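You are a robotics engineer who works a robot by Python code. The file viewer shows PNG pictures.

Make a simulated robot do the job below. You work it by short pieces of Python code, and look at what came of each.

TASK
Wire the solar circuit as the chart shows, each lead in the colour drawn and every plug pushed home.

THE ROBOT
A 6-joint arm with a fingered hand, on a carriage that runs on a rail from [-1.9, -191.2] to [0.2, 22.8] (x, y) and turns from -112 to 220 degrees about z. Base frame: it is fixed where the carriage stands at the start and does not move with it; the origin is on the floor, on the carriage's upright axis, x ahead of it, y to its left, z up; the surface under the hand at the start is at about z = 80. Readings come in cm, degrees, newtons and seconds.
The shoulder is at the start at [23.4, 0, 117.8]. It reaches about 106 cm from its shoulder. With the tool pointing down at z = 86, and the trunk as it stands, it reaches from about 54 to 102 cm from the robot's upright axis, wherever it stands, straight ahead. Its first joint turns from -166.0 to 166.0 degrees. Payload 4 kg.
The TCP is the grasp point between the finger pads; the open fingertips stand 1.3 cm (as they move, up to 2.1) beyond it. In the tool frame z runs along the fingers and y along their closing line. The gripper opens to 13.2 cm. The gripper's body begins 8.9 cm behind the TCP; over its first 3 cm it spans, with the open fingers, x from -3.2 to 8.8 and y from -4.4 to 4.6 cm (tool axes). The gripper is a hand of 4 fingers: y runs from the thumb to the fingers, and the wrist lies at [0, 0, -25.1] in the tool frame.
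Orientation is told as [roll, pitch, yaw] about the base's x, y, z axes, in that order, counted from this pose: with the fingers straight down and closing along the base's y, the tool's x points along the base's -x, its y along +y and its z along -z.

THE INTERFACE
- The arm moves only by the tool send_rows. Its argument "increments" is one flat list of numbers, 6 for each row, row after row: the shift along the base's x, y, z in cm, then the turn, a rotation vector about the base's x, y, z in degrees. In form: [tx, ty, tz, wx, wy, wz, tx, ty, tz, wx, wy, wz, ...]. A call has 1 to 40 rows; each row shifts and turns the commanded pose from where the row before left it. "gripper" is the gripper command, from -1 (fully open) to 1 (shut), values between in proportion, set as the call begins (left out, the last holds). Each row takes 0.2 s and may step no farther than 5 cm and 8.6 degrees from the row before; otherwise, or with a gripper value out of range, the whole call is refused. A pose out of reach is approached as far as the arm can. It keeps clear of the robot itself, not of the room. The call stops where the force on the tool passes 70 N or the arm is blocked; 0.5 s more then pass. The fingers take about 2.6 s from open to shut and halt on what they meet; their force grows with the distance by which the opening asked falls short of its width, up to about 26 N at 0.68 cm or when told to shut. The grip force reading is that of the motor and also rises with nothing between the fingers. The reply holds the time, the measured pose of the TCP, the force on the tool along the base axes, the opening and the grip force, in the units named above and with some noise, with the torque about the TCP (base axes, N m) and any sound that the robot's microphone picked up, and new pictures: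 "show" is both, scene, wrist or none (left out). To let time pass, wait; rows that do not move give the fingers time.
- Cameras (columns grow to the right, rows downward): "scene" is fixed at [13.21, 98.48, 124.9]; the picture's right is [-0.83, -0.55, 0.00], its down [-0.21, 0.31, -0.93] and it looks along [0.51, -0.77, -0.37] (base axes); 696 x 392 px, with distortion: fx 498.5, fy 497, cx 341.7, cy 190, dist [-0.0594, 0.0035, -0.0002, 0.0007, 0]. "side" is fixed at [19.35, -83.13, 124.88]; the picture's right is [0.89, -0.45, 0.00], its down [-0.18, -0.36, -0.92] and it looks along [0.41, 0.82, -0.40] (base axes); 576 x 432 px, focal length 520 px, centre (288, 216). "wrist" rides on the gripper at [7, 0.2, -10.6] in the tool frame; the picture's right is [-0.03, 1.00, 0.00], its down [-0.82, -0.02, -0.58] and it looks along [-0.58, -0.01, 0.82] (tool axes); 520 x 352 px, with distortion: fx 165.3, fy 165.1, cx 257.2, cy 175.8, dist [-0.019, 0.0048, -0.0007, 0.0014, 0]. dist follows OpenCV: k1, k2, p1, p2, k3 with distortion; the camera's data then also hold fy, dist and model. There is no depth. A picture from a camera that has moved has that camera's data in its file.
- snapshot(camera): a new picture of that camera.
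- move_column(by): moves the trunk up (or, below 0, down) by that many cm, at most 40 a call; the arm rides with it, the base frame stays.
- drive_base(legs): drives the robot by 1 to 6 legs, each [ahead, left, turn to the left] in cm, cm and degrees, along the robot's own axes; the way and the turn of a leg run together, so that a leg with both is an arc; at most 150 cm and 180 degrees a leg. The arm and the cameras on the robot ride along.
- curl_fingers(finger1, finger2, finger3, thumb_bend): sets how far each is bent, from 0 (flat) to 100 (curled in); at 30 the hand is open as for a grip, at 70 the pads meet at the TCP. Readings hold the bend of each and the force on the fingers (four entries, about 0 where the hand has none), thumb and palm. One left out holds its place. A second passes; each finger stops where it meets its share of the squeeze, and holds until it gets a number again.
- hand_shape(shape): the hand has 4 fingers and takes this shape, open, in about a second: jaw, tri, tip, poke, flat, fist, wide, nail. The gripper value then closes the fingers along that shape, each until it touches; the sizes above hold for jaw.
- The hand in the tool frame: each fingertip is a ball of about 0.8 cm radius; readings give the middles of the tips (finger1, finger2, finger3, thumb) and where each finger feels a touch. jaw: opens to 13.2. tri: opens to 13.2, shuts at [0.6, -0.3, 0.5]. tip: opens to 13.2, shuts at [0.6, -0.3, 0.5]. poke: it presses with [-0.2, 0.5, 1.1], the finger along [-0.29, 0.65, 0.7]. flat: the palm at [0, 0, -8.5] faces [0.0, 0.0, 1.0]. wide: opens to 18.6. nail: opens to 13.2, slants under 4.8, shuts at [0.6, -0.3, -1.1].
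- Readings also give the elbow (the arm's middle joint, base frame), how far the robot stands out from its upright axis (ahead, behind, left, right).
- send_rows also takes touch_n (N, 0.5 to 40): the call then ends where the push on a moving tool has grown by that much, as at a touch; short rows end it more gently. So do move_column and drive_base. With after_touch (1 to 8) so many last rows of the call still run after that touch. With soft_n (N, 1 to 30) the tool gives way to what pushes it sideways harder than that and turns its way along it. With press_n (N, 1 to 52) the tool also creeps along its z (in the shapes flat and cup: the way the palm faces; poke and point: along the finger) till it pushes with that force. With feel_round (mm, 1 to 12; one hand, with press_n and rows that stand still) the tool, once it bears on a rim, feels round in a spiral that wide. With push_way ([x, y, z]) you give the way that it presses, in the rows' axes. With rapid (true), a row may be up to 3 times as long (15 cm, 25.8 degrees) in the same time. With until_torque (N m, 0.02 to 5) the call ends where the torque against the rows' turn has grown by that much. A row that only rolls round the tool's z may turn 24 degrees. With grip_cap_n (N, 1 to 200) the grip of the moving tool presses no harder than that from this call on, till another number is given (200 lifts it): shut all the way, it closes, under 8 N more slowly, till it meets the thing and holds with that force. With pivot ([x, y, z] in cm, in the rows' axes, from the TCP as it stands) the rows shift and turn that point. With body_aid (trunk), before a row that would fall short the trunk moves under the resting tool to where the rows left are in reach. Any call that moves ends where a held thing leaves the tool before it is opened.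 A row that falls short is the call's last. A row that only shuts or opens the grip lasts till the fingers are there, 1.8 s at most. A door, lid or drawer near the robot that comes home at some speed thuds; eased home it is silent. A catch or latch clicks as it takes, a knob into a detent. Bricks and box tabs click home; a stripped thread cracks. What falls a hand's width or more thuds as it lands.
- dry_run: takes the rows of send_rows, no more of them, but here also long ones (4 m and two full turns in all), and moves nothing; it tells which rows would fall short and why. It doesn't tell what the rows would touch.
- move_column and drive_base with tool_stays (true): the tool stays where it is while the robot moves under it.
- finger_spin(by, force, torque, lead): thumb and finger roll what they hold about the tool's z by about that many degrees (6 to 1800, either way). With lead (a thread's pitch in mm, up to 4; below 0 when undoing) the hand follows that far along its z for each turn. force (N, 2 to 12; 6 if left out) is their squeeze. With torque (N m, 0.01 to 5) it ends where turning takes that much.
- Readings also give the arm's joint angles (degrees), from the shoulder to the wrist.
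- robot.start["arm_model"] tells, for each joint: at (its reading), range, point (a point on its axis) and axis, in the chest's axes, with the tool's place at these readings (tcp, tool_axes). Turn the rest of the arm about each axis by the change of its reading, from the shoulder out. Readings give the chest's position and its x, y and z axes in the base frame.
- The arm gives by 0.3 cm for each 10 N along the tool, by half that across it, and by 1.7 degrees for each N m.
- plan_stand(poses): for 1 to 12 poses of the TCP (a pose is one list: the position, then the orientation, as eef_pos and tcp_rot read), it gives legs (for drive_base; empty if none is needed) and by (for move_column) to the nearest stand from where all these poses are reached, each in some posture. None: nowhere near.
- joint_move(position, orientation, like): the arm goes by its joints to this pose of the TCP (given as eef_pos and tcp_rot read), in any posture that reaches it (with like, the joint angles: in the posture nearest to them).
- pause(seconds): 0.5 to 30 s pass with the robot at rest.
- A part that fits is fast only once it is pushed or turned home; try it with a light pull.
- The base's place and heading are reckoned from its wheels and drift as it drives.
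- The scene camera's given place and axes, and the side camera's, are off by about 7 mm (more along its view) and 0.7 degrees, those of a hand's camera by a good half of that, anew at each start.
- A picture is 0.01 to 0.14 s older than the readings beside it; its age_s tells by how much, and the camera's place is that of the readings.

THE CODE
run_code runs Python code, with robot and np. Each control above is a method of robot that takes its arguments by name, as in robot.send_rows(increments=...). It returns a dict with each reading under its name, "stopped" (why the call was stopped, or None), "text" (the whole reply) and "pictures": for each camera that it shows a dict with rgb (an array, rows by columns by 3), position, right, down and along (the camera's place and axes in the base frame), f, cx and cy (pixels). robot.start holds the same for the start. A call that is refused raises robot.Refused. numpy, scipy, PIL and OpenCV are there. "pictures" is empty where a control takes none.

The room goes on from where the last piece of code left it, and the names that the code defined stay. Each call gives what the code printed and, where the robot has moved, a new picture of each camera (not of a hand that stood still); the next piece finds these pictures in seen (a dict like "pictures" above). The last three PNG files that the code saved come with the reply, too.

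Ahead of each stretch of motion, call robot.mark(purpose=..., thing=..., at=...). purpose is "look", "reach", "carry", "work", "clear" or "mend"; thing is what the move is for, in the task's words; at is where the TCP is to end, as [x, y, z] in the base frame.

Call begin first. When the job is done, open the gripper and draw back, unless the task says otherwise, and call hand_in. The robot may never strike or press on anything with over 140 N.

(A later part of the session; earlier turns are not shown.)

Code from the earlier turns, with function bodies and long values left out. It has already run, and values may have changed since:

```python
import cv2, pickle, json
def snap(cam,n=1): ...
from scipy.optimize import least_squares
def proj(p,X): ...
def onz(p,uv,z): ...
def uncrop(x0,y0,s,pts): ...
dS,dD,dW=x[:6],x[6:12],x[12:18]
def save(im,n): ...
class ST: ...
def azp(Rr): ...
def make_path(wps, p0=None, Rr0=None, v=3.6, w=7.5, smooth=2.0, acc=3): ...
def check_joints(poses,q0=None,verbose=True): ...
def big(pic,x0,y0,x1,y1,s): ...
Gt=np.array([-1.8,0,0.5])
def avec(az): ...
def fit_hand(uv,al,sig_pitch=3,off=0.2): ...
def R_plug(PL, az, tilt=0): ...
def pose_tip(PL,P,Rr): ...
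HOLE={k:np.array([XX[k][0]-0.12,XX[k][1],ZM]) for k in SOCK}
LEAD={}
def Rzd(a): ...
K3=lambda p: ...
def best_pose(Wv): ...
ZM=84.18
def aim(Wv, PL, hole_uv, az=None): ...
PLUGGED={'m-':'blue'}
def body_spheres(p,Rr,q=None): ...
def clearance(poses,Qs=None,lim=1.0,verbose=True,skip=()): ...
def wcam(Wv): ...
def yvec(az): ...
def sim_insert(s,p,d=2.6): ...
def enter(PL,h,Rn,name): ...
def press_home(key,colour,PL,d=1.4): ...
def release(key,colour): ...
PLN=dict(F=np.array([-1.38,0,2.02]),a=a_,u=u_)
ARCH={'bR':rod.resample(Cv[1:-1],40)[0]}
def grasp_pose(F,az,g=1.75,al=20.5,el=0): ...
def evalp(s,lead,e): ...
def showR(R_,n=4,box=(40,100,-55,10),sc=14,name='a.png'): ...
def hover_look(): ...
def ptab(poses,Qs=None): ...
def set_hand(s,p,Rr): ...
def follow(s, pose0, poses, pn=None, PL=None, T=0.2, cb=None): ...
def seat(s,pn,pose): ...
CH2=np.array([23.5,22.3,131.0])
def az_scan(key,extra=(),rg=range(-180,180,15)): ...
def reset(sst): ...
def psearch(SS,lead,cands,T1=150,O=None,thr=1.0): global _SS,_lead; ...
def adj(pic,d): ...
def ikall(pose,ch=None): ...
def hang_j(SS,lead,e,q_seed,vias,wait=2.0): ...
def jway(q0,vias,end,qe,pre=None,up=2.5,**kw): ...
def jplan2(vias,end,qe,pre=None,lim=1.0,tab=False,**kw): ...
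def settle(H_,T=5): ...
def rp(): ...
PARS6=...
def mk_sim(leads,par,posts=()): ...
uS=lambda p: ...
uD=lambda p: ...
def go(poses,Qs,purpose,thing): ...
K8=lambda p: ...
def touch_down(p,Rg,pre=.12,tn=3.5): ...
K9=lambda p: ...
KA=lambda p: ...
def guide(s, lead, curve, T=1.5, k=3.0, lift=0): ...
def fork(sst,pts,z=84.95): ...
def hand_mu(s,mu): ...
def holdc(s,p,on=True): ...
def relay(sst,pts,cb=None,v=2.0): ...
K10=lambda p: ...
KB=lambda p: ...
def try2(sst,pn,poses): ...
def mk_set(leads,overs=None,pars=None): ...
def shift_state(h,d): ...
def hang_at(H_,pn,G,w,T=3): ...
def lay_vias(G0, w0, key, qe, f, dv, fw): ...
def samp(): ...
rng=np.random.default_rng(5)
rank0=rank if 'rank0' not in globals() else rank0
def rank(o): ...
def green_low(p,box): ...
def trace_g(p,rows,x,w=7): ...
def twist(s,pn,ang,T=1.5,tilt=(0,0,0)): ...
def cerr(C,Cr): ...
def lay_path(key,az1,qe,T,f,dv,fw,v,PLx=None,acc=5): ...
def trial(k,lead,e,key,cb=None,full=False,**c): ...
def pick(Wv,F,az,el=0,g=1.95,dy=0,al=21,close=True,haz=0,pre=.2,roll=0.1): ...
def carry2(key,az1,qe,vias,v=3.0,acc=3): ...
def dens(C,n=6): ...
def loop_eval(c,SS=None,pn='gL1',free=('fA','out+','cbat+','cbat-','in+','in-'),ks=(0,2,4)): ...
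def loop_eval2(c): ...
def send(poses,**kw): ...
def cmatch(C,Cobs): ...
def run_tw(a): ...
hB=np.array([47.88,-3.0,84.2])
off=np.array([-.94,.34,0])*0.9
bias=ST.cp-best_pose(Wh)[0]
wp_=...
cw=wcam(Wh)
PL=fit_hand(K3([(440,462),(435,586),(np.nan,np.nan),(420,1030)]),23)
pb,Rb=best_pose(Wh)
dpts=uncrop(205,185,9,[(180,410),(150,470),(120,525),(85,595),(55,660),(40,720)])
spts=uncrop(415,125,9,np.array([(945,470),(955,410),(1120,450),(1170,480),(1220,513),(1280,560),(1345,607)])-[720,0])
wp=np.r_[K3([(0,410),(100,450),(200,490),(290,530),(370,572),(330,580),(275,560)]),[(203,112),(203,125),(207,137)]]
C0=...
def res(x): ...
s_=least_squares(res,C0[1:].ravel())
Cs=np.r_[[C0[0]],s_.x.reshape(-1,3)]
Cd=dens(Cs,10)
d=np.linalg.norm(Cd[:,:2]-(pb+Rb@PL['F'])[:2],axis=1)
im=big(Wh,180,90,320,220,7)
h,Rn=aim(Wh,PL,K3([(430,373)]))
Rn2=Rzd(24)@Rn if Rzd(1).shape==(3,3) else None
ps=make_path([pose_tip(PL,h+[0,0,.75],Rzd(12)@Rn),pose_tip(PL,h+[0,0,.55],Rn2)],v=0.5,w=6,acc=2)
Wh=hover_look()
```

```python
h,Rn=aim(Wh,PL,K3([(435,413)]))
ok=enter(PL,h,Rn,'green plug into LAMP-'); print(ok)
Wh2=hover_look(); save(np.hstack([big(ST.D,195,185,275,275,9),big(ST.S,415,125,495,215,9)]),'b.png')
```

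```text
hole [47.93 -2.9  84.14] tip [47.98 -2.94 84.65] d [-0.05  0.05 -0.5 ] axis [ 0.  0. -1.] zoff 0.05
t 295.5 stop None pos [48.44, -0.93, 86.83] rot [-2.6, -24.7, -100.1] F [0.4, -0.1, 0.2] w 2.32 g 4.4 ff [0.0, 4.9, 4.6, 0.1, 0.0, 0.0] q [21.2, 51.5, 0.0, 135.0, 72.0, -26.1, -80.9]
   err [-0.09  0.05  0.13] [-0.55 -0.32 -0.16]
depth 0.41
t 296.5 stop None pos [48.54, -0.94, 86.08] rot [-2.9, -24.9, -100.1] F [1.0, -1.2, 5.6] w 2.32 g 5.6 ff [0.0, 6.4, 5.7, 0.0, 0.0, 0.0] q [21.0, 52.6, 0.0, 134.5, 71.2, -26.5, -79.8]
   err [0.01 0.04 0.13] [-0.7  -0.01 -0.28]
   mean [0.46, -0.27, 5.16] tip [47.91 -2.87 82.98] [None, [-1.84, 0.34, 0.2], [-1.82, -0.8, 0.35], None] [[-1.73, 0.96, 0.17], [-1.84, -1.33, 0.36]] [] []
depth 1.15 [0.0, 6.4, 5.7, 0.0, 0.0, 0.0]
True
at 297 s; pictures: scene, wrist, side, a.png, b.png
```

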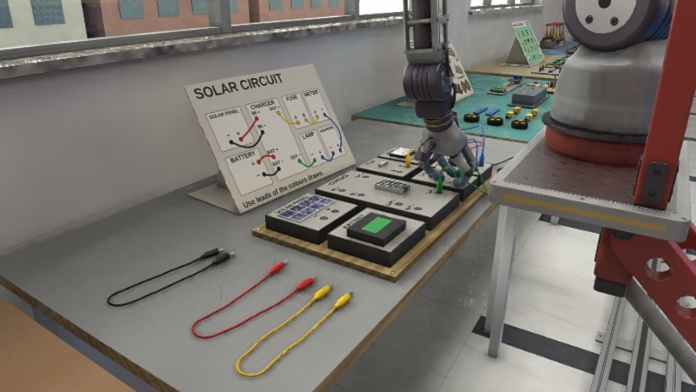

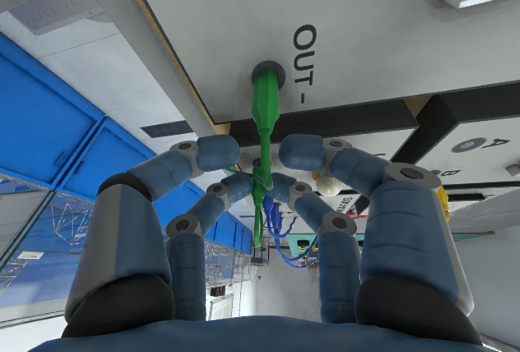

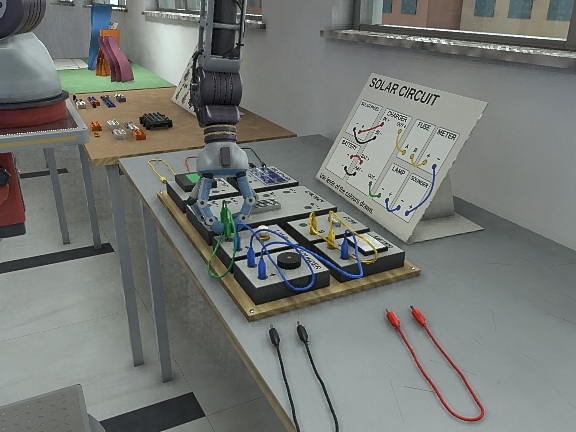

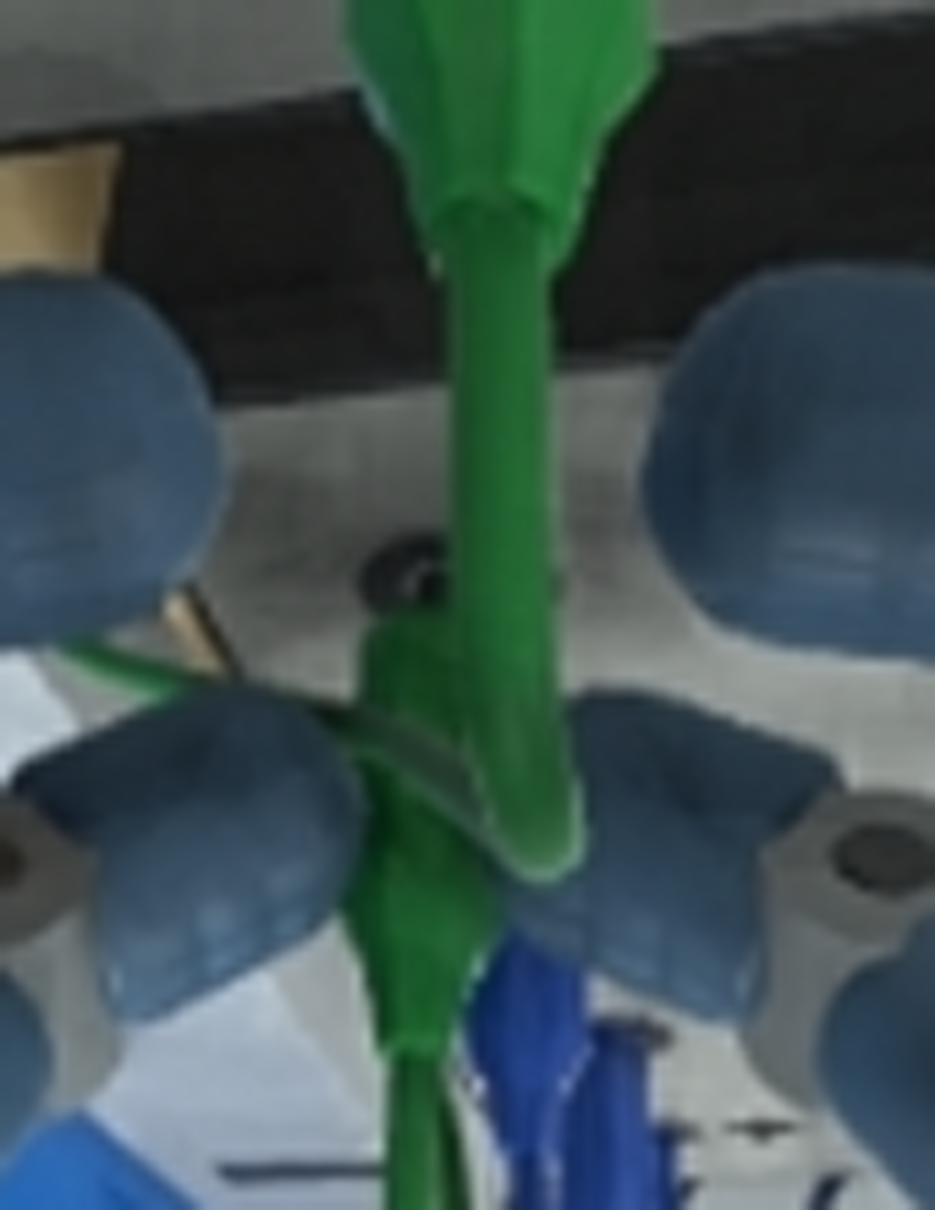

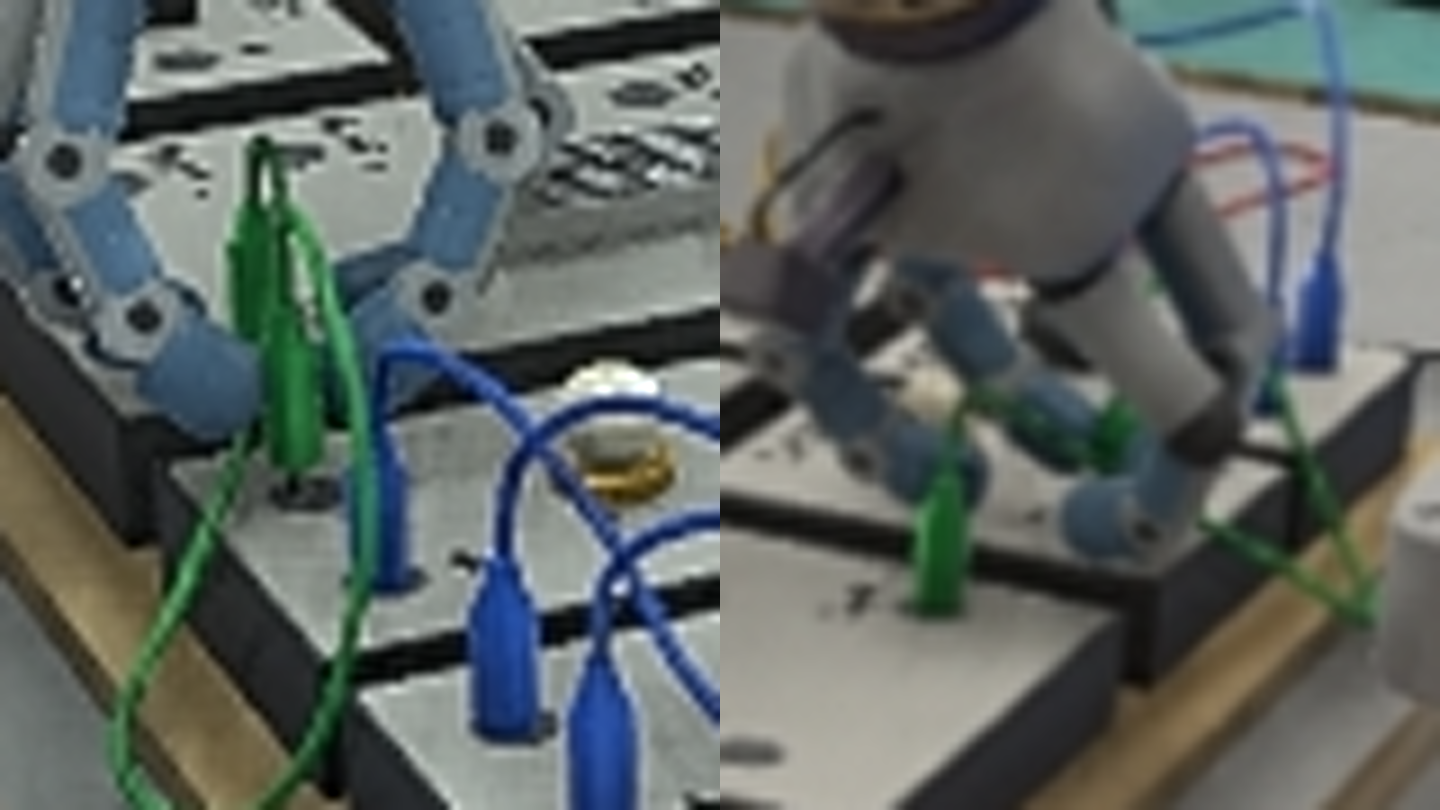

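```python
heard,r=press_home('LAMP-','green',PL); print('HEARD',heard)
```

```text
curl 64.5 bend [70.0, 64.0, 64.0, 52.0] ff [0.1, 0.0, 0.0, 0.0, 0.2, 0.0] F [0.18, -0.31, 1.27] [[1.79, 1.7, -1.34], [-1.77, 1.78, 0.47], [-1.85, -1.78, 0.52], [1.87, -2.0, -1.12]] None None
t 298.8 stop None pos [48.29, -1.12, 87.66] rot [0.1, -22.2, -101.3] F [0.3, 1.0, 0.1] w 2.31 g 0.0 ff [0.0, 0.1, 0.0, 0.1, 0.0, 0.1] q [23.5, 49.4, 0.0, 137.3, 62.9, -24.5, -73.7]
   err [ 0.03 -0.05  0.08] [-0.21 -0.05 -0.25]
curl 71 bend [70.0, 69.0, 68.0, 100.0] ff [0.1, 8.6, 8.1, 0.1, 0.0, 0.0] F [0.27, -0.04, 0.63] [[1.79, 1.7, -1.34], [-1.86, 1.03, 0.54], [-1.78, -0.99, 0.63], [1.87, -2.0, -1.12]] [None, [-1.88, 0.37, 0.79], [-1.77, -0.44, 0.71], None] None
   HEARD snap
t 301.5 stop None pos [48.19, -1.01, 86.73] rot [0.4, -23.0, -101.3] F [1.3, 1.1, 15.2] w 2.3 g 11.0 ff [0.1, 12.1, 11.3, 0.0, 0.1, 0.0] q [23.1, 51.2, 0.0, 136.8, 61.1, -25.7, -71.3]
   err [-0.07  0.06  0.55] [-1.05 -0.17 -0.14]
   mean [1.26, 0.54, 15.71] tip [47.74 -2.87 83.56] [None, [-1.81, 0.68, 0.7], [-1.79, -0.45, 0.6], None] [[-1.84, 1.11, 0.5], [-1.78, -1.02, 0.52]] ['heard'] []
HEARD ['snap']
at 302 s; pictures: scene, wrist, side, a.png
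```

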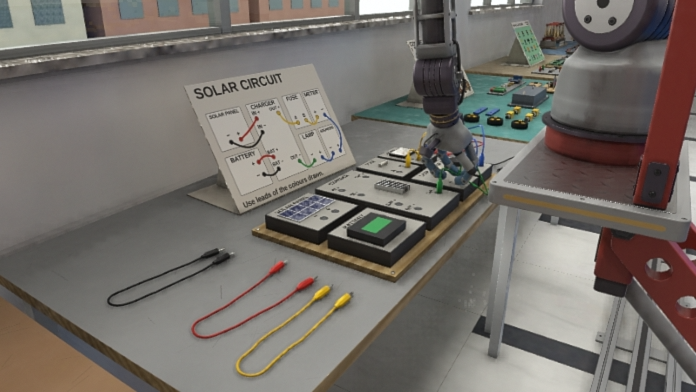

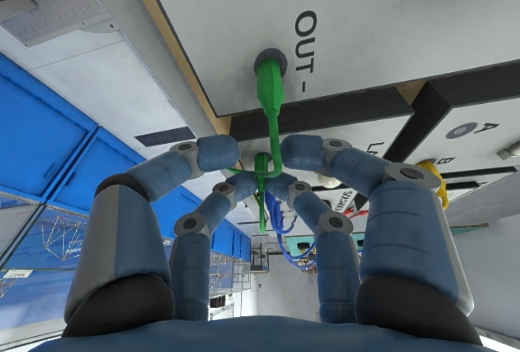

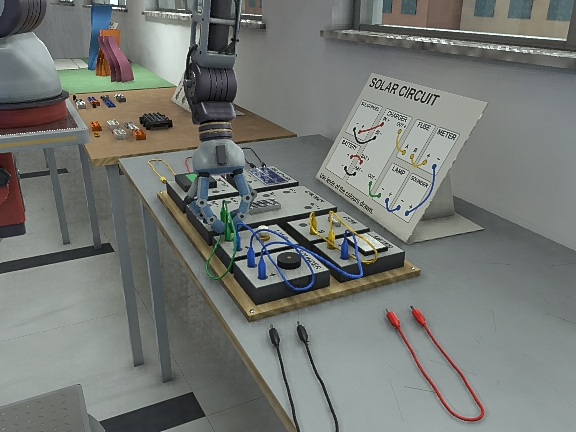

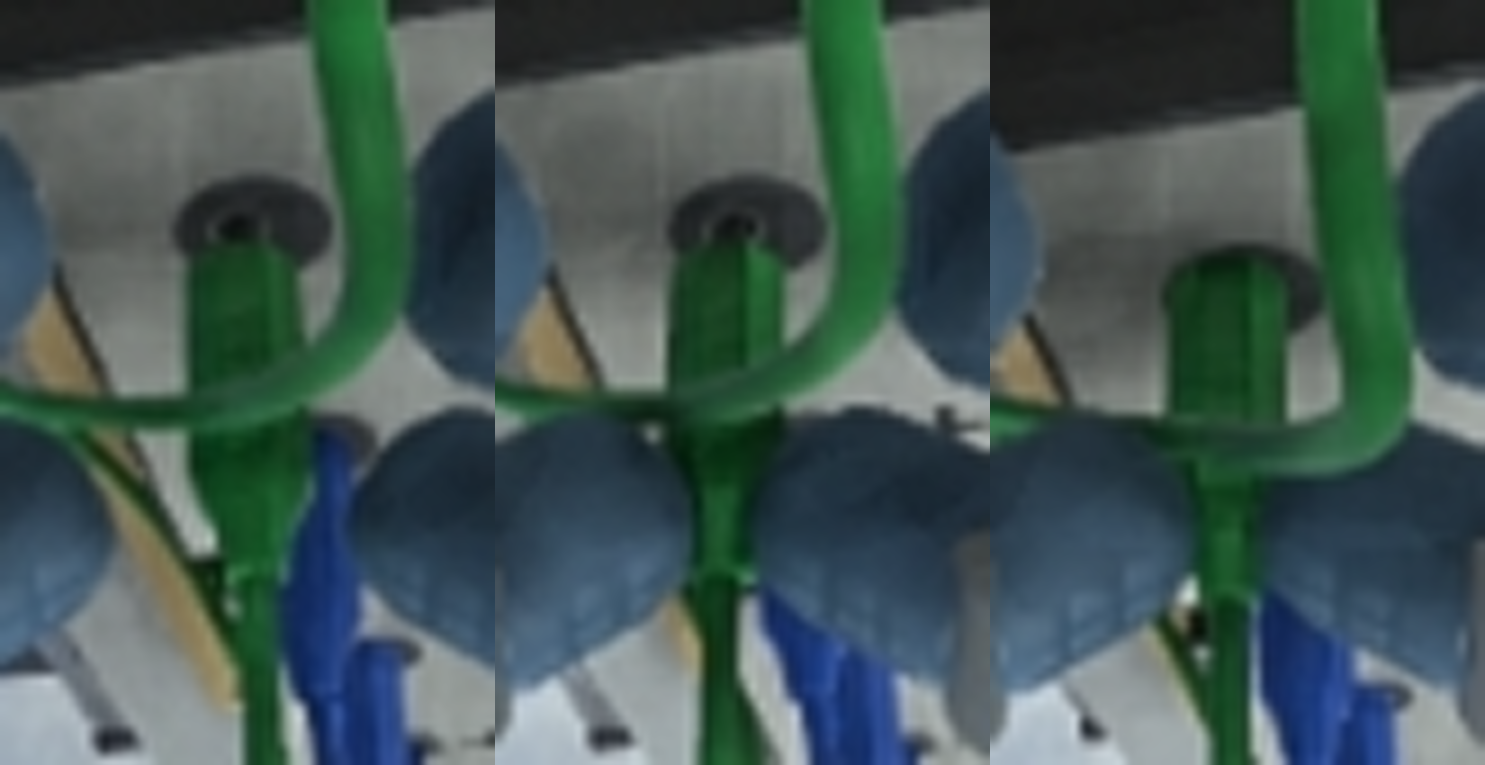

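```python
Wv=release('lamp-','green')
Sx=adj(snap('scene',3),dS);Dx=adj(snap('side',3),dD)
im=big(Sx,95,235,365,385,5)
for l in ('yL','kL','rL'):
    L=LEAD[l]; print(l,type(L),L if l=='yL' else '')
save(im,'b.png')
for k in ('fA','out+'): az_scan(k)
az_scan('fA',['out+']); az_scan('out+',['fA']); print(CH2,ST.chest)
```

```text
t 302.4 stop None pos [48.23, -1.01, 87.31] rot [0.2, -22.1, -101.3] F [1.4, -0.2, 0.3] w 2.31 g 4.0 ff [0.0, 4.3, 3.1, 0.0, 0.0, 0.1] q [23.4, 50.0, 0.0, 137.1, 62.3, -24.7, -73.0]
   err [-0.03  0.06  0.03] [-0.13 -0.16 -0.22]
curl 64 bend [70.0, 64.0, 64.0, 52.0] ff [0.0, 0.1, 0.0, 0.0, 0.1, 0.0] F [0.56, -0.14, 0.23] [[1.79, 1.7, -1.34], [-1.78, 1.91, 0.51], [-1.78, -1.79, 0.57], [1.87, -2.0, -1.12]] None None
yL <class 'tuple'> (array([[52.31, 46.66],
       [52.25, 50.58],
       [52.6 , 54.3 ],
       [52.93, 57.77],
       [52.64, 60.36],
       [52.62, 62.61],
       [52.04, 63.85],
       [50.69, 64.57],
       [49.28, 64.26],
       [48.55, 62.79],
       [48.55, 60.16],
       [48.6 , 57.31],
       [48.27, 54.76],
       [48.43, 50.82],
       [48.51, 46.6 ]]), -90, -90)
kL <class 'tuple'> 
rL <class 'tuple'> 
fA () -180:-0.3/44 -165:-0.4/46 -150:0.1/48 -135:-0.4/51 -120:-1.1/53 -105:-0.6/56 -90:0.2/58 -75:-0.8/59 -60:-0.9/61 -45:-0.2/61 -30:-0.1/62 -15:-0.5/61 0:-0.2/60 15:0.5/59 30:0.8/57 45:1.3/55 60:1.8/52 75:1.7/50 90:1.9/47 105:2.0/45 120:2.0/43 135:1.6/42 150:1.1/42 165:0.4/43
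out+ () -180:0.8/44 -165:0.6/45 -150:0.8/47 -135:1.6/50 -120:2.0/52 -105:2.0/55 -90:2.0/57 -75:2.0/59 -60:2.0/61 -45:2.0/62 -30:2.0/63 -15:2.0/63 0:2.0/62 15:2.0/61 30:2.0/59 45:2.0/57 60:2.0/55 75:2.0/53 90:1.3/50 105:0.8/48 120:0.7/46 135:0.7/44 150:0.9/43 165:1.2/43
fA ['out+'] -180:-0.3/44 -165:-0.4/46 -150:0.1/48 -135:-0.4/51 -120:-1.1/53 -105:-0.6/56 -90:0.2/58 -75:-0.8/59 -60:-0.9/61 -45:-0.2/61 -30:-0.1/62 -15:-0.5/61 0:-0.2/60 15:0.5/59 30:0.8/57 45:1.3/55 60:1.8/52 75:1.7/50 90:1.2/47 105:1.0/45 120:2.0/43 135:1.6/42 150:1.1/42 165:0.4/43
out+ ['fA'] -180:0.8/44 -165:0.6/45 -150:0.8/47 -135:1.6/50 -120:2.0/52 -105:2.0/55 -90:1.2/57 -75:1.0/59 -60:2.0/61 -45:2.0/62 -30:2.0/63 -15:2.0/63 0:2.0/62 15:2.0/61 30:2.0/59 45:2.0/57 60:2.0/55 75:2.0/53 90:1.3/50 105:0.8/48 120:0.7/46 135:0.7/44 150:0.9/43 165:1.2/43
[ 23.5  22.3 131. ] [ 18.43  21.94 124.2 ]
at 303 s; pictures: scene, wrist, side, a.png, b.png
```

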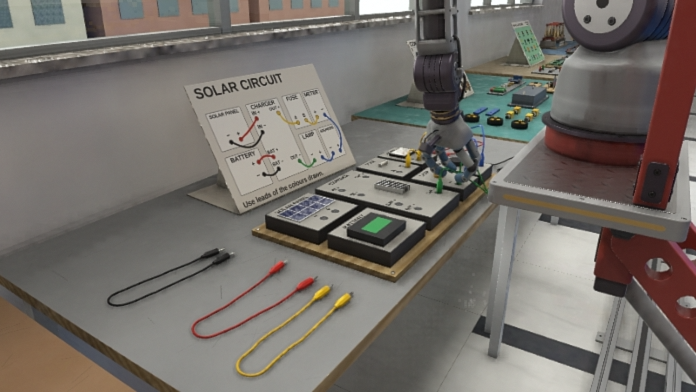

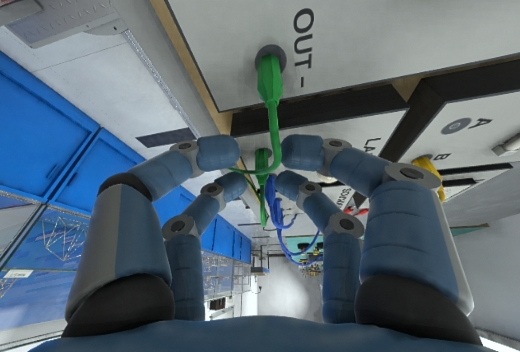

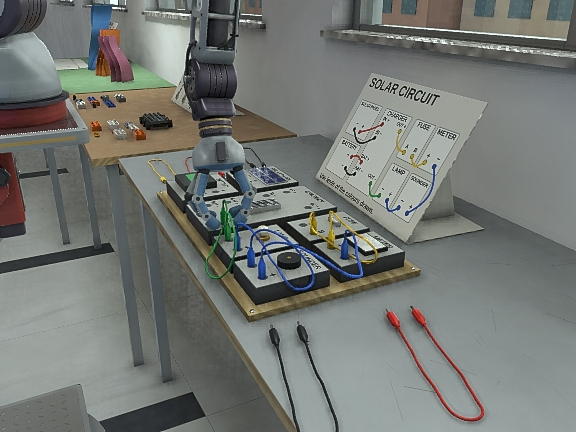

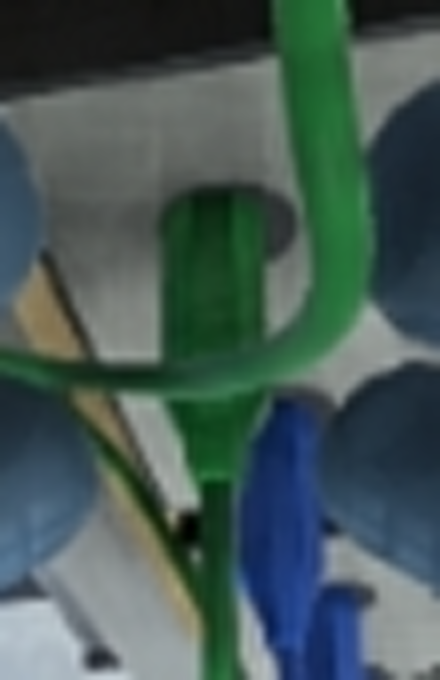

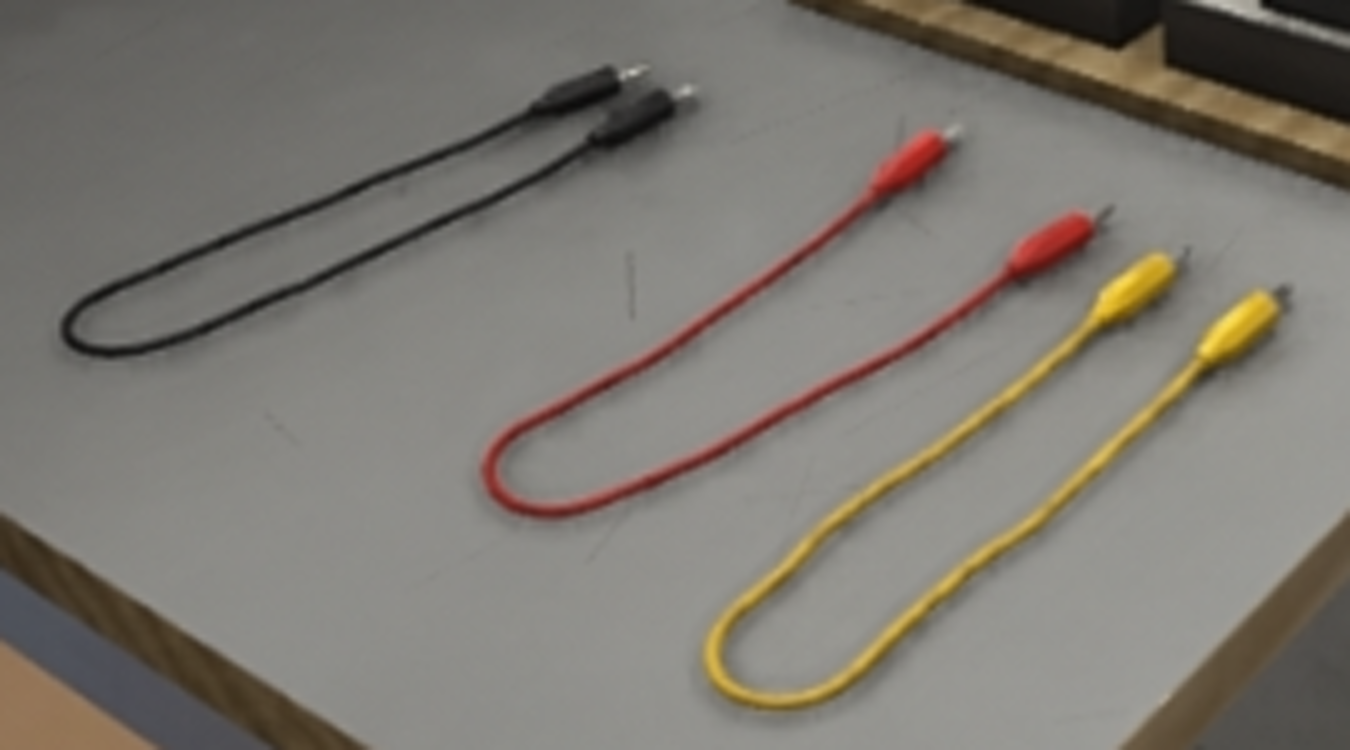

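```python
KS=lambda p: uncrop(95,235,5,p)
def lead_from(cam,f0,pts,f1):
    P=onz(cam,pts,80.23); P[[0,-1]]=onz(cam,pts[[0,-1]],80.5); Fs=onz(cam,np.array([f0,f1]),80.6)
    az=[np.degrees(np.arctan2(*(Fs[i]-P[j])[1::-1])) for i,j in ((0,0),(1,-1))]; print(Fs.round(2).tolist(),np.round(az),np.linalg.norm(np.diff(P,axis=0),axis=1).sum())
    return (P[:,:2],az[0],az[1]),Fs
def mkl(f0,pts,f1): return lead_from(Sx,KS([f0])[0],KS(pts),KS([f1])[0])
yl,Fy=mkl((1168,263),[(1098,319),(1030,380),(940,447),(860,500),(800,552),(735,612),(711,655),(730,692),(780,703),(835,683),(895,633),(970,565),(1035,522),(1125,437),(1202,360)],(1270,301))
rl,Fr=mkl((942,142),[(877,192),(810,250),(730,305),(660,353),(570,402),(510,435),(489,472),(510,503),(560,512),(620,494),(720,450),(820,392),(920,338),(970,305),(1012,271)],(1088,223))
kl,Fk=mkl((615,78),[(535,107),(470,142),(380,177),(300,212),(200,252),(110,287),(72,314),(68,338),(105,353),(180,338),(250,306),(330,273),(430,225),(520,183),(596,139)],(672,101))
print(LEAD['yL'][0][[0,-1]],yl[0][[0,-1]])
LEAD['rL']=rl; LEAD['kL']=kl
def neigh(pose,plugs,cables):
    P,rr,nm=body_spheres(*pose); out=[]
    for F_,a in plugs:
        S_=np.array([F_-t*avec(a) for t in np.arange(0,3.5,.2)]); r_=np.interp(np.arange(0,3.5,.2),[0,2.4,3.4],[.55,.55,.28]); d=np.linalg.norm(P[:,None]-S_[None],axis=2)-rr[:,None]-r_[None]; out.append(round(d.min(),2))
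    for C in cables:
        S_=dens(np.c_[C,np.full(len(C),80.25)],8); out.append(round((np.linalg.norm(P[:,None]-S_[None],axis=2)-rr[:,None]-.18).min(),2))
    return out
for al in (21,24,27):
  for dy in (-.2,0,.2):
    p_,R_=grasp_pose(Fy[0],-90,g=1.95,al=al); print(al,dy,neigh((p_+dy*yvec(-90),R_),[(Fy[1],-90),(Fr[1],rl[2])],[rl[0]]))
hp=grasp_pose(Fy[0],-90,g=1.95,al=24); print(ikall(hp),yvec(-90)); print(ikall(grasp_pose(Fy[1],-90,g=1.95,al=24)))
```

```text
[[52.14, 42.91, 80.6], [48.23, 42.98, 80.6]] [-92. -92.] 38.271479275662706
[[63.12, 40.83, 80.6], [55.71, 42.35, 80.6]] [-88. -97.] 37.56983460810687
[[76.23, 43.71, 80.6], [73.22, 43.82, 80.6]] [-108.  -98.] 38.45114425682958
[[52.31 46.66]
 [48.51 46.6 ]] [[52.28 46.54]
 [48.36 46.61]]
21 -0.2 [np.float64(-0.07), np.float64(-0.11), np.float64(0.2)]
21 0 [np.float64(-0.22), np.float64(0.05), np.float64(0.33)]
21 0.2 [np.float64(-0.36), np.float64(0.2), np.float64(0.46)]
24 -0.2 [np.float64(-0.04), np.float64(-0.1), np.float64(0.26)]
24 0 [np.float64(-0.18), np.float64(0.07), np.float64(0.38)]
24 0.2 [np.float64(-0.31), np.float64(0.22), np.float64(0.51)]
27 -0.2 [np.float64(-0.01), np.float64(-0.09), np.float64(0.31)]
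27 0 [np.float64(-0.14), np.float64(0.08), np.float64(0.43)]
27 0.2 [np.float64(-0.29), np.float64(0.25), np.float64(0.56)]
[array([-53.53,  79.62,  84.27, -33.56,  79.23, -99.66]), array([-53.53,  79.62,  84.27, 146.44, -79.23,  80.34])] [-1. -0.  0.]
[array([-56.87,  78.56,  88.72, -30.85,  76.81, -97.1 ]), array([-56.87,  78.56,  88.72, 149.15, -76.81,  82.9 ])]
at 303 s; pictures: none, as the robot has not moved
```

```python
LEAD['yL']=yl
SY=mk_set(['yL'],pars=PARS6)
qY=np.array([-53.5,79.6,84.3,-33.6,79.2,-99.7])
H0,ps,Qs=hang_j(SY,'yL',0,qY,[((54,50,100),(-20,62,-110)),((58,48,122),(-5,58,-125))],wait=1.0)
ptab(ps[::3],np.r_[[Qs[0]],Qs[1::3]])
H0=settle(H0,2)
HW={}
for nm,q7 in (('b',-120),('c',-80),('d',-40),('e',0)):
    Hh=hang_at(H0,'yL0',(66,14,125),(0,62,q7),T=2); out=[]
    for k,h in enumerate(Hh):
        s=reset(h[:2]); 
        if k%2==0: twist(s,'yL0',-35)
        out.append(settle([(s,s.state(),h[2],h[3])],2)[0])
    HW[nm]=out; print(nm,np.round(azp(out[0][2][1])),[(reset(h[:2]).curve('yL')[-1].round(1).tolist(),(reset(h[:2]).curve('yL')[8]-reset(h[:2]).curve('yL')[-1])[:2].round(1).tolist()) for h in out[:2]])
for key in ('fA','out+'):
    for a in (45,60,75,90,105,120,135,150,180,-150,-120,-60,0): print(key,a,np.round(ikall(pose_tip(PLN,HOLE[key]+[0,0,1],R_plug(PLN,a)))).tolist())
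```

```text
0 [52.26 44.99 81.89] [-93.  21.] roll 0 [ -53.   80.   81.  -32.   84. -100.]
1 [53.01 46.98 89.49] [-96.  34.] roll 1 [ -51.   65.   92.  -28.   76. -104.]
2 [53.86 49.44 97.79] [-98.  52.] roll 1 [ -48.   48.  102.  -22.   65. -109.]
3 [ 55.52  49.37 107.93] [-103.   67.] roll 0 [ -42.   31.  108.  -15.   61. -115.]
4 [ 57.46  48.41 118.47] [-107.   82.] roll -2 [ -36.   17.  111.   -7.   59. -123.]
b [-161.   90.] [([69.5, 18.1, 86.2], [1.1, -1.4]), ([71.6, 16.1, 87.1], [0.7, -2.1])]
c [161.  89.] [([71.3, 15.0, 86.2], [-0.1, -1.8]), ([71.7, 12.2, 87.0], [-0.7, -2.0])]
d [122.  90.] [([70.7, 11.5, 86.2], [-1.1, -1.4]), ([69.3, 9.0, 87.1], [-1.8, -1.1])]
e [83. 90.] [([68.0, 9.1, 86.2], [-1.7, -0.3]), ([65.4, 8.1, 87.1], [-2.2, 0.3])]
fA 45 [[18.0, 55.0, 103.0, -32.0, 36.0, 55.0], [18.0, 55.0, 103.0, 148.0, -36.0, -125.0]]
fA 60 [[17.0, 54.0, 108.0, -43.0, 30.0, 52.0], [17.0, 54.0, 108.0, 137.0, -30.0, -128.0]]
fA 75 [[17.0, 52.0, 113.0, -57.0, 25.0, 52.0], [17.0, 52.0, 113.0, 123.0, -25.0, -128.0]]
fA 90 [[18.0, 51.0, 118.0, -77.0, 20.0, 57.0], [18.0, 51.0, 118.0, 103.0, -20.0, -123.0]]
fA 105 [[19.0, 50.0, 122.0, -103.0, 17.0, 67.0], [19.0, 50.0, 122.0, 77.0, -17.0, -113.0]]
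fA 120 [[22.0, 49.0, 125.0, -131.0, 17.0, 79.0], [22.0, 49.0, 125.0, 49.0, -17.0, -101.0]]
fA 135 [[25.0, 49.0, 128.0, -157.0, 17.0, 86.0], [25.0, 49.0, 128.0, 23.0, -17.0, -94.0]]
fA 150 [[29.0, 49.0, 129.0, -179.0, 18.0, 90.0], [29.0, 49.0, 129.0, 1.0, -18.0, -90.0]]
fA 180 [[37.0, 49.0, 126.0, 134.0, 17.0, 100.0], [37.0, 49.0, 126.0, -46.0, -17.0, -80.0]]
fA -150 [[41.0, 51.0, 118.0, 79.0, 20.0, 122.0], [41.0, 51.0, 118.0, -101.0, -20.0, -58.0]]
fA -120 [[41.0, 54.0, 108.0, 44.0, 30.0, 128.0], [41.0, 54.0, 108.0, -136.0, -30.0, -52.0]]
fA -60 [[35.0, 59.0, 91.0, 11.0, 49.0, 106.0], [35.0, 59.0, 91.0, -169.0, -49.0, -74.0]]
fA 0 [[24.0, 59.0, 91.0, -11.0, 49.0, 74.0], [24.0, 59.0, 91.0, 169.0, -49.0, -106.0]]
out+ 45 [[10.0, 57.0, 96.0, -26.0, 41.0, 57.0], [10.0, 57.0, 96.0, 154.0, -41.0, -123.0]]
out+ 60 [[9.0, 56.0, 101.0, -34.0, 36.0, 51.0], [9.0, 56.0, 101.0, 146.0, -36.0, -129.0]]
out+ 75 [[8.0, 54.0, 107.0, -45.0, 30.0, 48.0], [8.0, 54.0, 107.0, 135.0, -30.0, -132.0]]
out+ 90 [[8.0, 52.0, 112.0, -59.0, 24.0, 48.0], [8.0, 52.0, 112.0, 121.0, -24.0, -132.0]]
out+ 105 [[9.0, 51.0, 117.0, -80.0, 19.0, 54.0], [9.0, 51.0, 117.0, 100.0, -19.0, -126.0]]
out+ 120 [[11.0, 50.0, 121.0, -107.0, 16.0, 65.0], [11.0, 50.0, 121.0, 73.0, -16.0, -115.0]]
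out+ 135 [[14.0, 50.0, 124.0, -136.0, 15.0, 77.0], [14.0, 50.0, 124.0, 44.0, -15.0, -103.0]]
out+ 150 [[17.0, 49.0, 126.0, -163.0, 16.0, 86.0], [17.0, 49.0, 126.0, 17.0, -16.0, -94.0]]
out+ 180 [[25.0, 49.0, 125.0, 146.0, 15.0, 99.0], [25.0, 49.0, 125.0, -34.0, -15.0, -81.0]]
out+ -150 [[30.0, 51.0, 118.0, 89.0, 18.0, 123.0], [30.0, 51.0, 118.0, -91.0, -18.0, -57.0]]
out+ -120 [[32.0, 53.0, 109.0, 49.0, 27.0, 132.0], [32.0, 53.0, 109.0, -131.0, -27.0, -48.0]]
out+ -60 [[26.0, 60.0, 89.0, 15.0, 49.0, 112.0], [26.0, 60.0, 89.0, -165.0, -49.0, -68.0]]
out+ 0 [[16.0, 61.0, 86.0, -7.0, 53.0, 79.0], [16.0, 61.0, 86.0, 173.0, -53.0, -101.0]]
at 303 s; pictures: none, as the robot has not moved
```

```python
ARCH['g']=dens(np.array([[49.7,4.1,88],[49.9,3.4,89.7],[50,.8,89.2],[48.5,-2,87],[48,-3,88],[47.8,-4,90],[46,-7,88]]),3)
ARCH['y']=dens(np.array([[63,-7.3,88],[63.3,-8,89.7],[64.5,-10.5,88.5],[63.5,-13.6,88],[64,-14.5,89.7],[66,-18,87.5]]),3)
def trial(k,lead,e,key,az1,qe,hw,T,f,dv,fw,v,cb=None,full=False):
    h=HW[hw][k]; s=reset(h[:2]); tip=s.curve(lead)[-1 if e==0 else 0]; h=shift_state(h,np.array(T)-tip); s=reset(h[:2]); pn=lead+str(e)
    end=pose_tip(PLN,HOLE[key]+[0,0,1.0],R_plug(PLN,az1)); G0=h[2][0]+h[2][1]@Gt
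    poses,Qs=jway(h[3],lay_vias(G0,h[3][3:],key,qe,f,dv,fw),end,qe,v=v)
    follow(s,h[2],poses,pn,cb=cb); s.wait(.4)
    if full: seat(s,pn,poses[-1])
    else: set_hand(s,[0,0,200],np.eye(3)); sim_insert(s,pn)
    PLUGGED[key]='x'; o=evalp(s,lead,e); del PLUGGED[key]; o['n']=len(poses); return o
def rank(o):
    r=rank0(o)
    return r if r<=-3 else r-0.3*max(0,o['F'][0]-71)
QN=lambda key,a: ikall(pose_tip(PLN,HOLE[key]+[0,0,1],R_plug(PLN,a)))[1].round(0).tolist()
optsY=[('fA',a,QN('fA',a)) for a in (60,75,90,105,120,135)]+[('out+',a,QN('out+',a)) for a in (60,75,90,165,180,-150,-135)]
cands=[]
for i in range(900):
    key,az1,qe=optsY[rng.integers(len(optsY))]; u=rng.random()
    T=[rng.uniform(69.8,71.5),rng.uniform(11,15)] if u<.45 else [rng.uniform(65.3,66.2),rng.uniform(12,15.3)] if u<.6 else [rng.uniform(66.5,71.5),rng.uniform(22,31)]
    cands.append(dict(e=0,key=key,az1=az1,qe=qe,hw=str(rng.choice(['b','c','c','d'])),T=np.round(T,1).tolist()+[85.5],f=[.3,.7],
      dv=(rng.normal(0,2.2,(2,3))+[[0,0,1],[0,0,.5]]).round(1).tolist(),fw=[round(rng.uniform(.15,.45),1),round(rng.uniform(.55,.9),1)],v=round(rng.uniform(2,2.6),1)))
OY=psearch(list(range(6)),'yL',cands,T1=170,thr=1.8)
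showR(OY,n=7,box=(40,85,-20,40),sc=14)
```

```text
213 tried; all good 34
0 3.82 {'e': 0, 'key': 'out+', 'az1': 165, 'qe': [21.0, 49.0, 126.0, -8.0, -16.0, -88.0], 'hw': 'c', 'T': [66.8, 26.6, 85.5], 'f': [0.3, 0.7], 'dv': [[0.2, 2.5, 0.3], [3.0, -0.1, -1.9]], 'fw': [0.3, 0.6], 'v': 2.6} 19
     F [68.76 25.54 84.65] az 118 el -0 clr (4.76, 'chart') soft 16.2 apex [80.44  7.28 80.87]
     F [69.74 25.01 84.65] az 115 el 0 clr (4.9, 'chart') soft 15.3 apex [80.52  6.19 81.14]
     F [68.35 25.28 84.65] az 129 el -0 clr (2.13, 'chart') soft 20.1 apex [80.69  7.44 80.74]
     F [68.79 24.89 84.65] az 119 el -0 clr (4.55, 'chart') soft 16.0 apex [81.29  7.23 81.32]
     F [68.18 25.01 84.65] az 129 el 0 clr (2.07, 'chart') soft 20.0 apex [80.41  7.1  80.85]
     F [69.52 24.92 84.64] az 116 el -0 clr (4.67, 'chart') soft 15.6 apex [81.09  6.53 81.55]
1 3.82 {'e': 0, 'key': 'fA', 'az1': 105, 'qe': [19.0, 50.0, 122.0, 77.0, -17.0, -113.0], 'hw': 'c', 'T': [69.9, 11.2, 85.5], 'f': [0.3, 0.7], 'dv': [[1.4, -1.6, 4.5], [-0.3, -1.6, 0.6]], 'fw': [0.2, 0.9], 'v': 2.4} 19
     F [70.51  8.86 84.63] az 94 el 0 clr (2.81, 'box13') soft 4.4 apex [ 73.92 -12.93  85.63]
     F [71.    8.34 84.62] az 89 el 0 clr (2.33, 'box13') soft 3.3 apex [ 73.27 -13.5   85.8 ]
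     F [70.18  8.92 84.65] az 94 el 0 clr (2.65, 'box13') soft 4.3 apex [ 72.76 -13.07  85.46]
     F [69.7   8.55 84.65] az 95 el -0 clr (2.45, 'box13') soft 4.3 apex [ 73.94 -13.05  85.55]
     F [70.91  8.9  84.64] az 89 el -0 clr (2.25, 'box13') soft 3.2 apex [ 72.69 -12.91  85.58]
     F [70.67  8.64 84.64] az 90 el -0 clr (2.32, 'box13') soft 3.5 apex [ 73.64 -13.12  85.64]
2 3.78 {'e': 0, 'key': 'fA', 'az1': 135, 'qe': [25.0, 49.0, 128.0, 23.0, -17.0, -94.0], 'hw': 'b', 'T': [66.0, 14.3, 85.5], 'f': [0.3, 0.7], 'dv': [[0.9, 0.1, 0.2], [2.7, -2.5, 1.6]], 'fw': [0.4, 0.9], 'v': 2.1} 21
     F [67.91 12.77 84.64] az 110 el 0 clr (2.4, 'box9') soft 8.6 apex [76.76 -7.4  83.21]
     F [69.09 12.33 84.64] az 105 el 0 clr (3.2, 'box9') soft 7.8 apex [76.26 -8.59 84.05]
     F [67.56 12.7  84.64] az 111 el -0 clr (2.06, 'box9') soft 8.3 apex [76.95 -7.29 83.73]
     F [67.74 12.09 84.64] az 111 el -0 clr (2.29, 'box9') soft 8.1 apex [77.11 -7.9  83.51]
     F [68.14 12.9  84.61] az 107 el -0 clr (2.36, 'box9') soft 7.5 apex [76.55 -7.4  84.74]
     F [68.54 12.24 84.59] az 105 el -0 clr (2.61, 'box9') soft 7.1 apex [76.74 -8.21 84.56]
3 3.76 {'e': 0, 'key': 'out+', 'az1': 165, 'qe': [21.0, 49.0, 126.0, -8.0, -16.0, -88.0], 'hw': 'c', 'T': [67.9, 26.2, 85.5], 'f': [0.3, 0.7], 'dv': [[-2.0, -3.8, -0.5], [3.9, 2.4, -3.1]], 'fw': [0.3, 0.6], 'v': 2.4} 22
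     F [69.04 24.82 84.63] az 119 el 0 clr (4.27, 'chart') soft 16.3 apex [80.77  6.54 81.01]
     F [70.5  24.63 84.64] az 111 el 0 clr (5.41, 'chart') soft 14.2 apex [80.48  5.42 81.01]
     F [68.85 24.42 84.65] az 122 el 0 clr (3.46, 'chart') soft 17.2 apex [80.61  6.1  80.98]
     F [69.22 24.55 84.64] az 119 el 0 clr (3.99, 'chart') soft 16.4 apex [81.36  6.6  81.06]
     F [68.46 24.23 84.64] az 125 el -0 clr (2.99, 'chart') soft 18.0 apex [80.62  6.2  81.06]
     F [70.02 24.58 84.64] az 114 el 0 clr (4.86, 'chart') soft 15.0 apex [81.    5.88 81.3 ]
4 3.74 {'e': 0, 'key': 'out+', 'az1': -150, 'qe': [30.0, 51.0, 118.0, -91.0, -18.0, -57.0], 'hw': 'c', 'T': [67.5, 31.0, 85.5], 'f': [0.3, 0.7], 'dv': [[-2.7, -1.7, 0.6], [0.6, 4.6, -2.4]], 'fw': [0.4, 0.8], 'v': 2.4} 23
     F [67.57 28.42 84.64] az 128 el 0 clr (3.31, 'chart') soft 20.9 apex [79.88 10.6  81.09]
     F [66.05 27.26 84.64] az 125 el 0 clr (5.18, 'chart') soft 18.0 apex [80.21 10.53 81.8 ]
     F [67.58 28.33 84.64] az 133 el 0 clr (1.95, 'chart') soft 23.0 apex [79.64 10.74 80.3 ]
     F [67.45 28.13 84.64] az 126 el -0 clr (3.81, 'chart') soft 20.0 apex [80.68 10.92 80.87]
     F [67.13 28.3  84.64] az 123 el 0 clr (4.87, 'chart') soft 18.7 apex [79.83 10.57 81.57]
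     F [67.23 27.33 84.62] az 124 el -0 clr (4.52, 'chart') soft 18.5 apex [81.07 10.23 82.23]
5 3.68 {'e': 0, 'key': 'out+', 'az1': -135, 'qe': [31.0, 52.0, 114.0, -114.0, -22.0, -50.0], 'hw': 'd', 'T': [67.2, 28.2, 85.5], 'f': [0.3, 0.7], 'dv': [[-2.5, 4.6, -0.2], [-2.2, -1.2, 1.8]], 'fw': [0.2, 0.9], 'v': 2.2} 26
     F [69.53 27.6  84.65] az 120 el -0 clr (3.65, 'chart') soft 18.8 apex [79.66  8.59 80.33]
     F [69.82 28.01 84.64] az 105 el -0 clr (6.93, 'plug out+') soft 13.2 apex [79.23  8.87 80.71]
     F [69.   27.59 84.65] az 114 el 0 clr (6.27, 'chart') soft 15.5 apex [79.31  8.77 80.22]
     F [68.71 27.67 84.64] az 112 el -0 clr (7.16, 'chart') soft 14.6 apex [80.06  9.6  80.63]
     F [68.84 27.29 84.65] az 126 el -0 clr (2.59, 'chart') soft 20.4 apex [79.48  8.63 80.34]
     F [66.99 27.16 84.59] az 66 el -1 clr (4.16, 'box9') soft 3.9 apex [54.06  9.71 85.76]
6 3.66 {'e': 0, 'key': 'fA', 'az1': 135, 'qe': [25.0, 49.0, 128.0, 23.0, -17.0, -94.0], 'hw': 'c', 'T': [65.9, 12.9, 85.5], 'f': [0.3, 0.7], 'dv': [[-0.5, 1.0, -0.0], [0.5, 0.2, 0.7]], 'fw': [0.3, 0.7], 'v': 2.0} 22
     F [67.27 11.37 84.61] az 114 el -0 clr (1.97, 'box9') soft 7.6 apex [76.69 -8.58 83.83]
     F [68.61 11.38 84.63] az 106 el -0 clr (2.81, 'box9') soft 7.3 apex [76.11 -9.44 84.37]
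     F [66.79 11.17 84.64] az 117 el 0 clr (1.75, 'box9') soft 7.6 apex [76.86 -8.45 83.48]
     F [67.64 11.12 84.61] az 112 el -0 clr (2.26, 'box9') soft 7.4 apex [76.82 -8.98 83.6 ]
     F [66.51 10.86 84.62] az 115 el -0 clr (1.35, 'box9') soft 7.0 apex [76.62 -8.78 84.37]
     F [67.77 11.09 84.62] az 109 el -0 clr (2.12, 'box9') soft 6.9 apex [76.52 -9.19 84.75]
at 303 s; pictures: a.png
```

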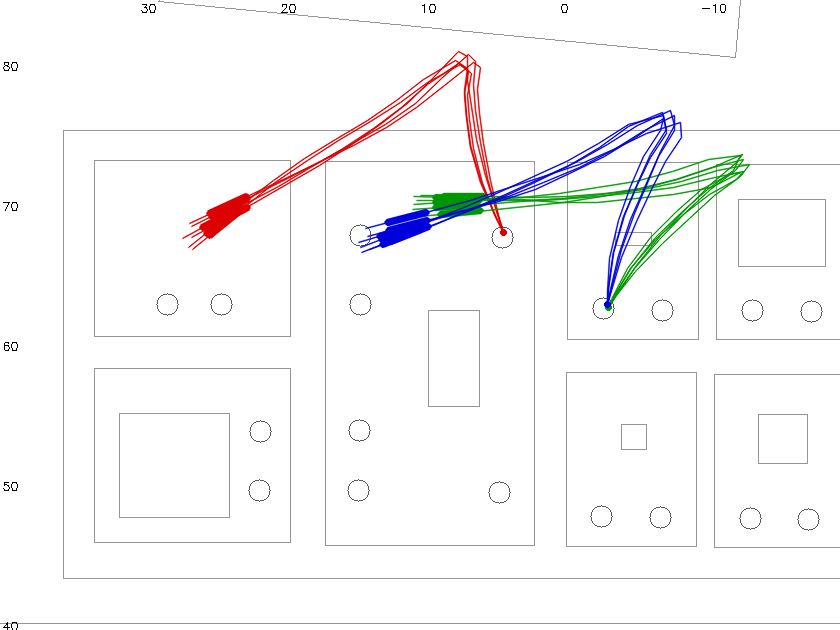

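```python
p_,R_=grasp_pose(Fy[0],-92,g=1.95,al=25); P,rr,nm=body_spheres(p_,R_)
for F_,a in [(Fy[1],-92),(Fr[1],rl[2])]:
    S_=np.array([F_-t*avec(a) for t in np.arange(0,3.5,.2)]); r_=np.interp(np.arange(0,3.5,.2),[0,2.4,3.4],[.55,.55,.28]); d=(np.linalg.norm(P[:,None]-S_[None],axis=2)-rr[:,None]-r_[None]).min(1)
    for j in np.argsort(d)[:3]: print(nm[j],P[j],rr[j],d[j].round(2))
hp=grasp_pose(Fy[0],-92,g=1.95,al=25); hp=(hp[0]+[0,0,3],hp[1]); qe=ikall(hp)[0]; print(qe)
poses,Qs=jplan2([((55,12,97),(35,5,-85)),((56,33,95),(-5,42,-97))],hp,qe,pre=(ST.cp+avec(79)*0.5+[0,0,4.5],ST.cR),up=2.5,v=3.8,w=8.3,acc=3,tab=True)
```

```text
dist [49.15 46.28 81.43] 0.95 -0.13
dist [49.56 45.7  81.17] 0.95 -0.1
mid [49.17 46.69 81.62] 0.9 0.16
dist [54.91 45.51 81.17] 0.95 -0.04
dist [55.35 46.06 81.43] 0.95 -0.02
dist [54.46 44.96 80.9 ] 0.95 0.11
[ -52.7    75.43   87.3   -32.2    79.41 -100.06]
rows 29 margin [111.  43.   4.  95.  36.  72.] q6 nearest 0: 0.2 end [ -53.   75.   87.  -32.   79. -100.]
close: [(('tip', 'plug lamp-'), (0.78, 0))]
soft [0, 1, 3, 3, 4, 6, 8, 10, 11, 13, 14, 16, 17, 19, 20, 21, 23, 24, 26, 27, 29, 30, 32, 33, 35, 37, 39, 40, 40]
0 [47.99 -2.79 88.69] [ 79. 112.] roll -0 [ 23.  48. 138.  65. -24. -77.]
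1 [48.38 -2.17 90.88] [ 80. 111.] roll 0 [ 23.  44. 139.  69. -22. -82.]
2 [49.87  0.07 92.7 ] [ 87. 107.] roll 1 [ 22.  40. 141.  66. -17. -85.]
3 [51.07  2.47 93.6 ] [ 94. 103.] roll 2 [ 21.  37. 142.  60. -13. -85.]
4 [52.15  4.91 94.43] [101. 100.] roll 3 [ 20.  35. 143.  54.  -8. -85.]
5 [53.33  7.3  95.2 ] [109.  97.] roll 4 [ 19.  33. 142.  48.  -4. -85.]
6 [54.36  9.62 95.94] [116.  94.] roll 5 [ 17.  32. 142.  42.   0. -85.]
7 [55.04 11.9  96.46] [124.  92.] roll 5 [ 15.  31. 141.  36.   4. -85.]
8 [55.42 14.14 96.61] [132.  89.] roll 5 [ 13.  31. 140.  32.   8. -86.]
9 [55.59 16.32 96.51] [139.  87.] roll 5 [ 11.  31. 138.  27.  12. -87.]
10 [55.63 18.39 96.34] [147.  85.] roll 4 [  9.  32. 137.  23.  16. -88.]
11 [55.68 20.41 96.16] [155.  82.] roll 4 [  6.  33. 135.  20.  19. -90.]
12 [55.73 22.37 95.98] [162.  80.] roll 4 [  3.  34. 133.  16.  23. -91.]
13 [55.77 24.25 95.8 ] [170.  78.] roll 3 [ -0.  35. 131.  12.  26. -92.]
14 [55.78 26.05 95.62] [178.  76.] roll 3 [ -4.  36. 129.   9.  29. -93.]
15 [55.82 27.84 95.44] [-174.   74.] roll 3 [ -7.  37. 126.   5.  33. -94.]
16 [55.87 29.63 95.25] [-166.   72.] roll 2 [-11.  39. 124.   2.  36. -95.]
17 [55.89 31.37 95.03] [-158.   69.] roll 2 [-14.  40. 122.  -2.  39. -96.]
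18 [55.76 33.02 94.59] [-151.   66.] roll 1 [-18.  42. 119.  -5.  43. -97.]
19 [55.43 34.54 93.79] [-144.   63.] roll 1 [-22.  45. 116.  -8.  47. -97.]
20 [54.98 35.92 92.82] [-137.   58.] roll 0 [-26.  48. 113. -11.  51. -98.]
21 [54.56 37.22 91.85] [-130.   54.] roll 0 [-30.  51. 109. -14.  55. -98.]
22 [54.18 38.48 90.89] [-123.   49.] roll -0 [-34.  55. 106. -17.  59. -99.]
23 [53.79 39.72 89.91] [-117.   44.] roll -0 [-38.  58. 103. -21.  64. -99.]
24 [53.39 40.98 88.89] [-110.   39.] roll -0 [-42.  62.  99. -24.  68. -99.]
25 [52.99 42.29 87.89] [-104.   34.] roll -0 [ -46.   66.   96.  -27.   72. -100.]
26 [52.58 43.71 86.69] [-97.  29.] roll -0 [ -50.   70.   92.  -30.   77. -100.]
27 [52.31 44.61 85.01] [-93.  26.] roll -0 [ -52.   73.   89.  -32.   79. -100.]
28 [52.21 44.86 83.82] [-92.  25.] roll -0 [ -53.   75.   87.  -32.   79. -100.]
at 303 s; pictures: none, as the robot has not moved
```

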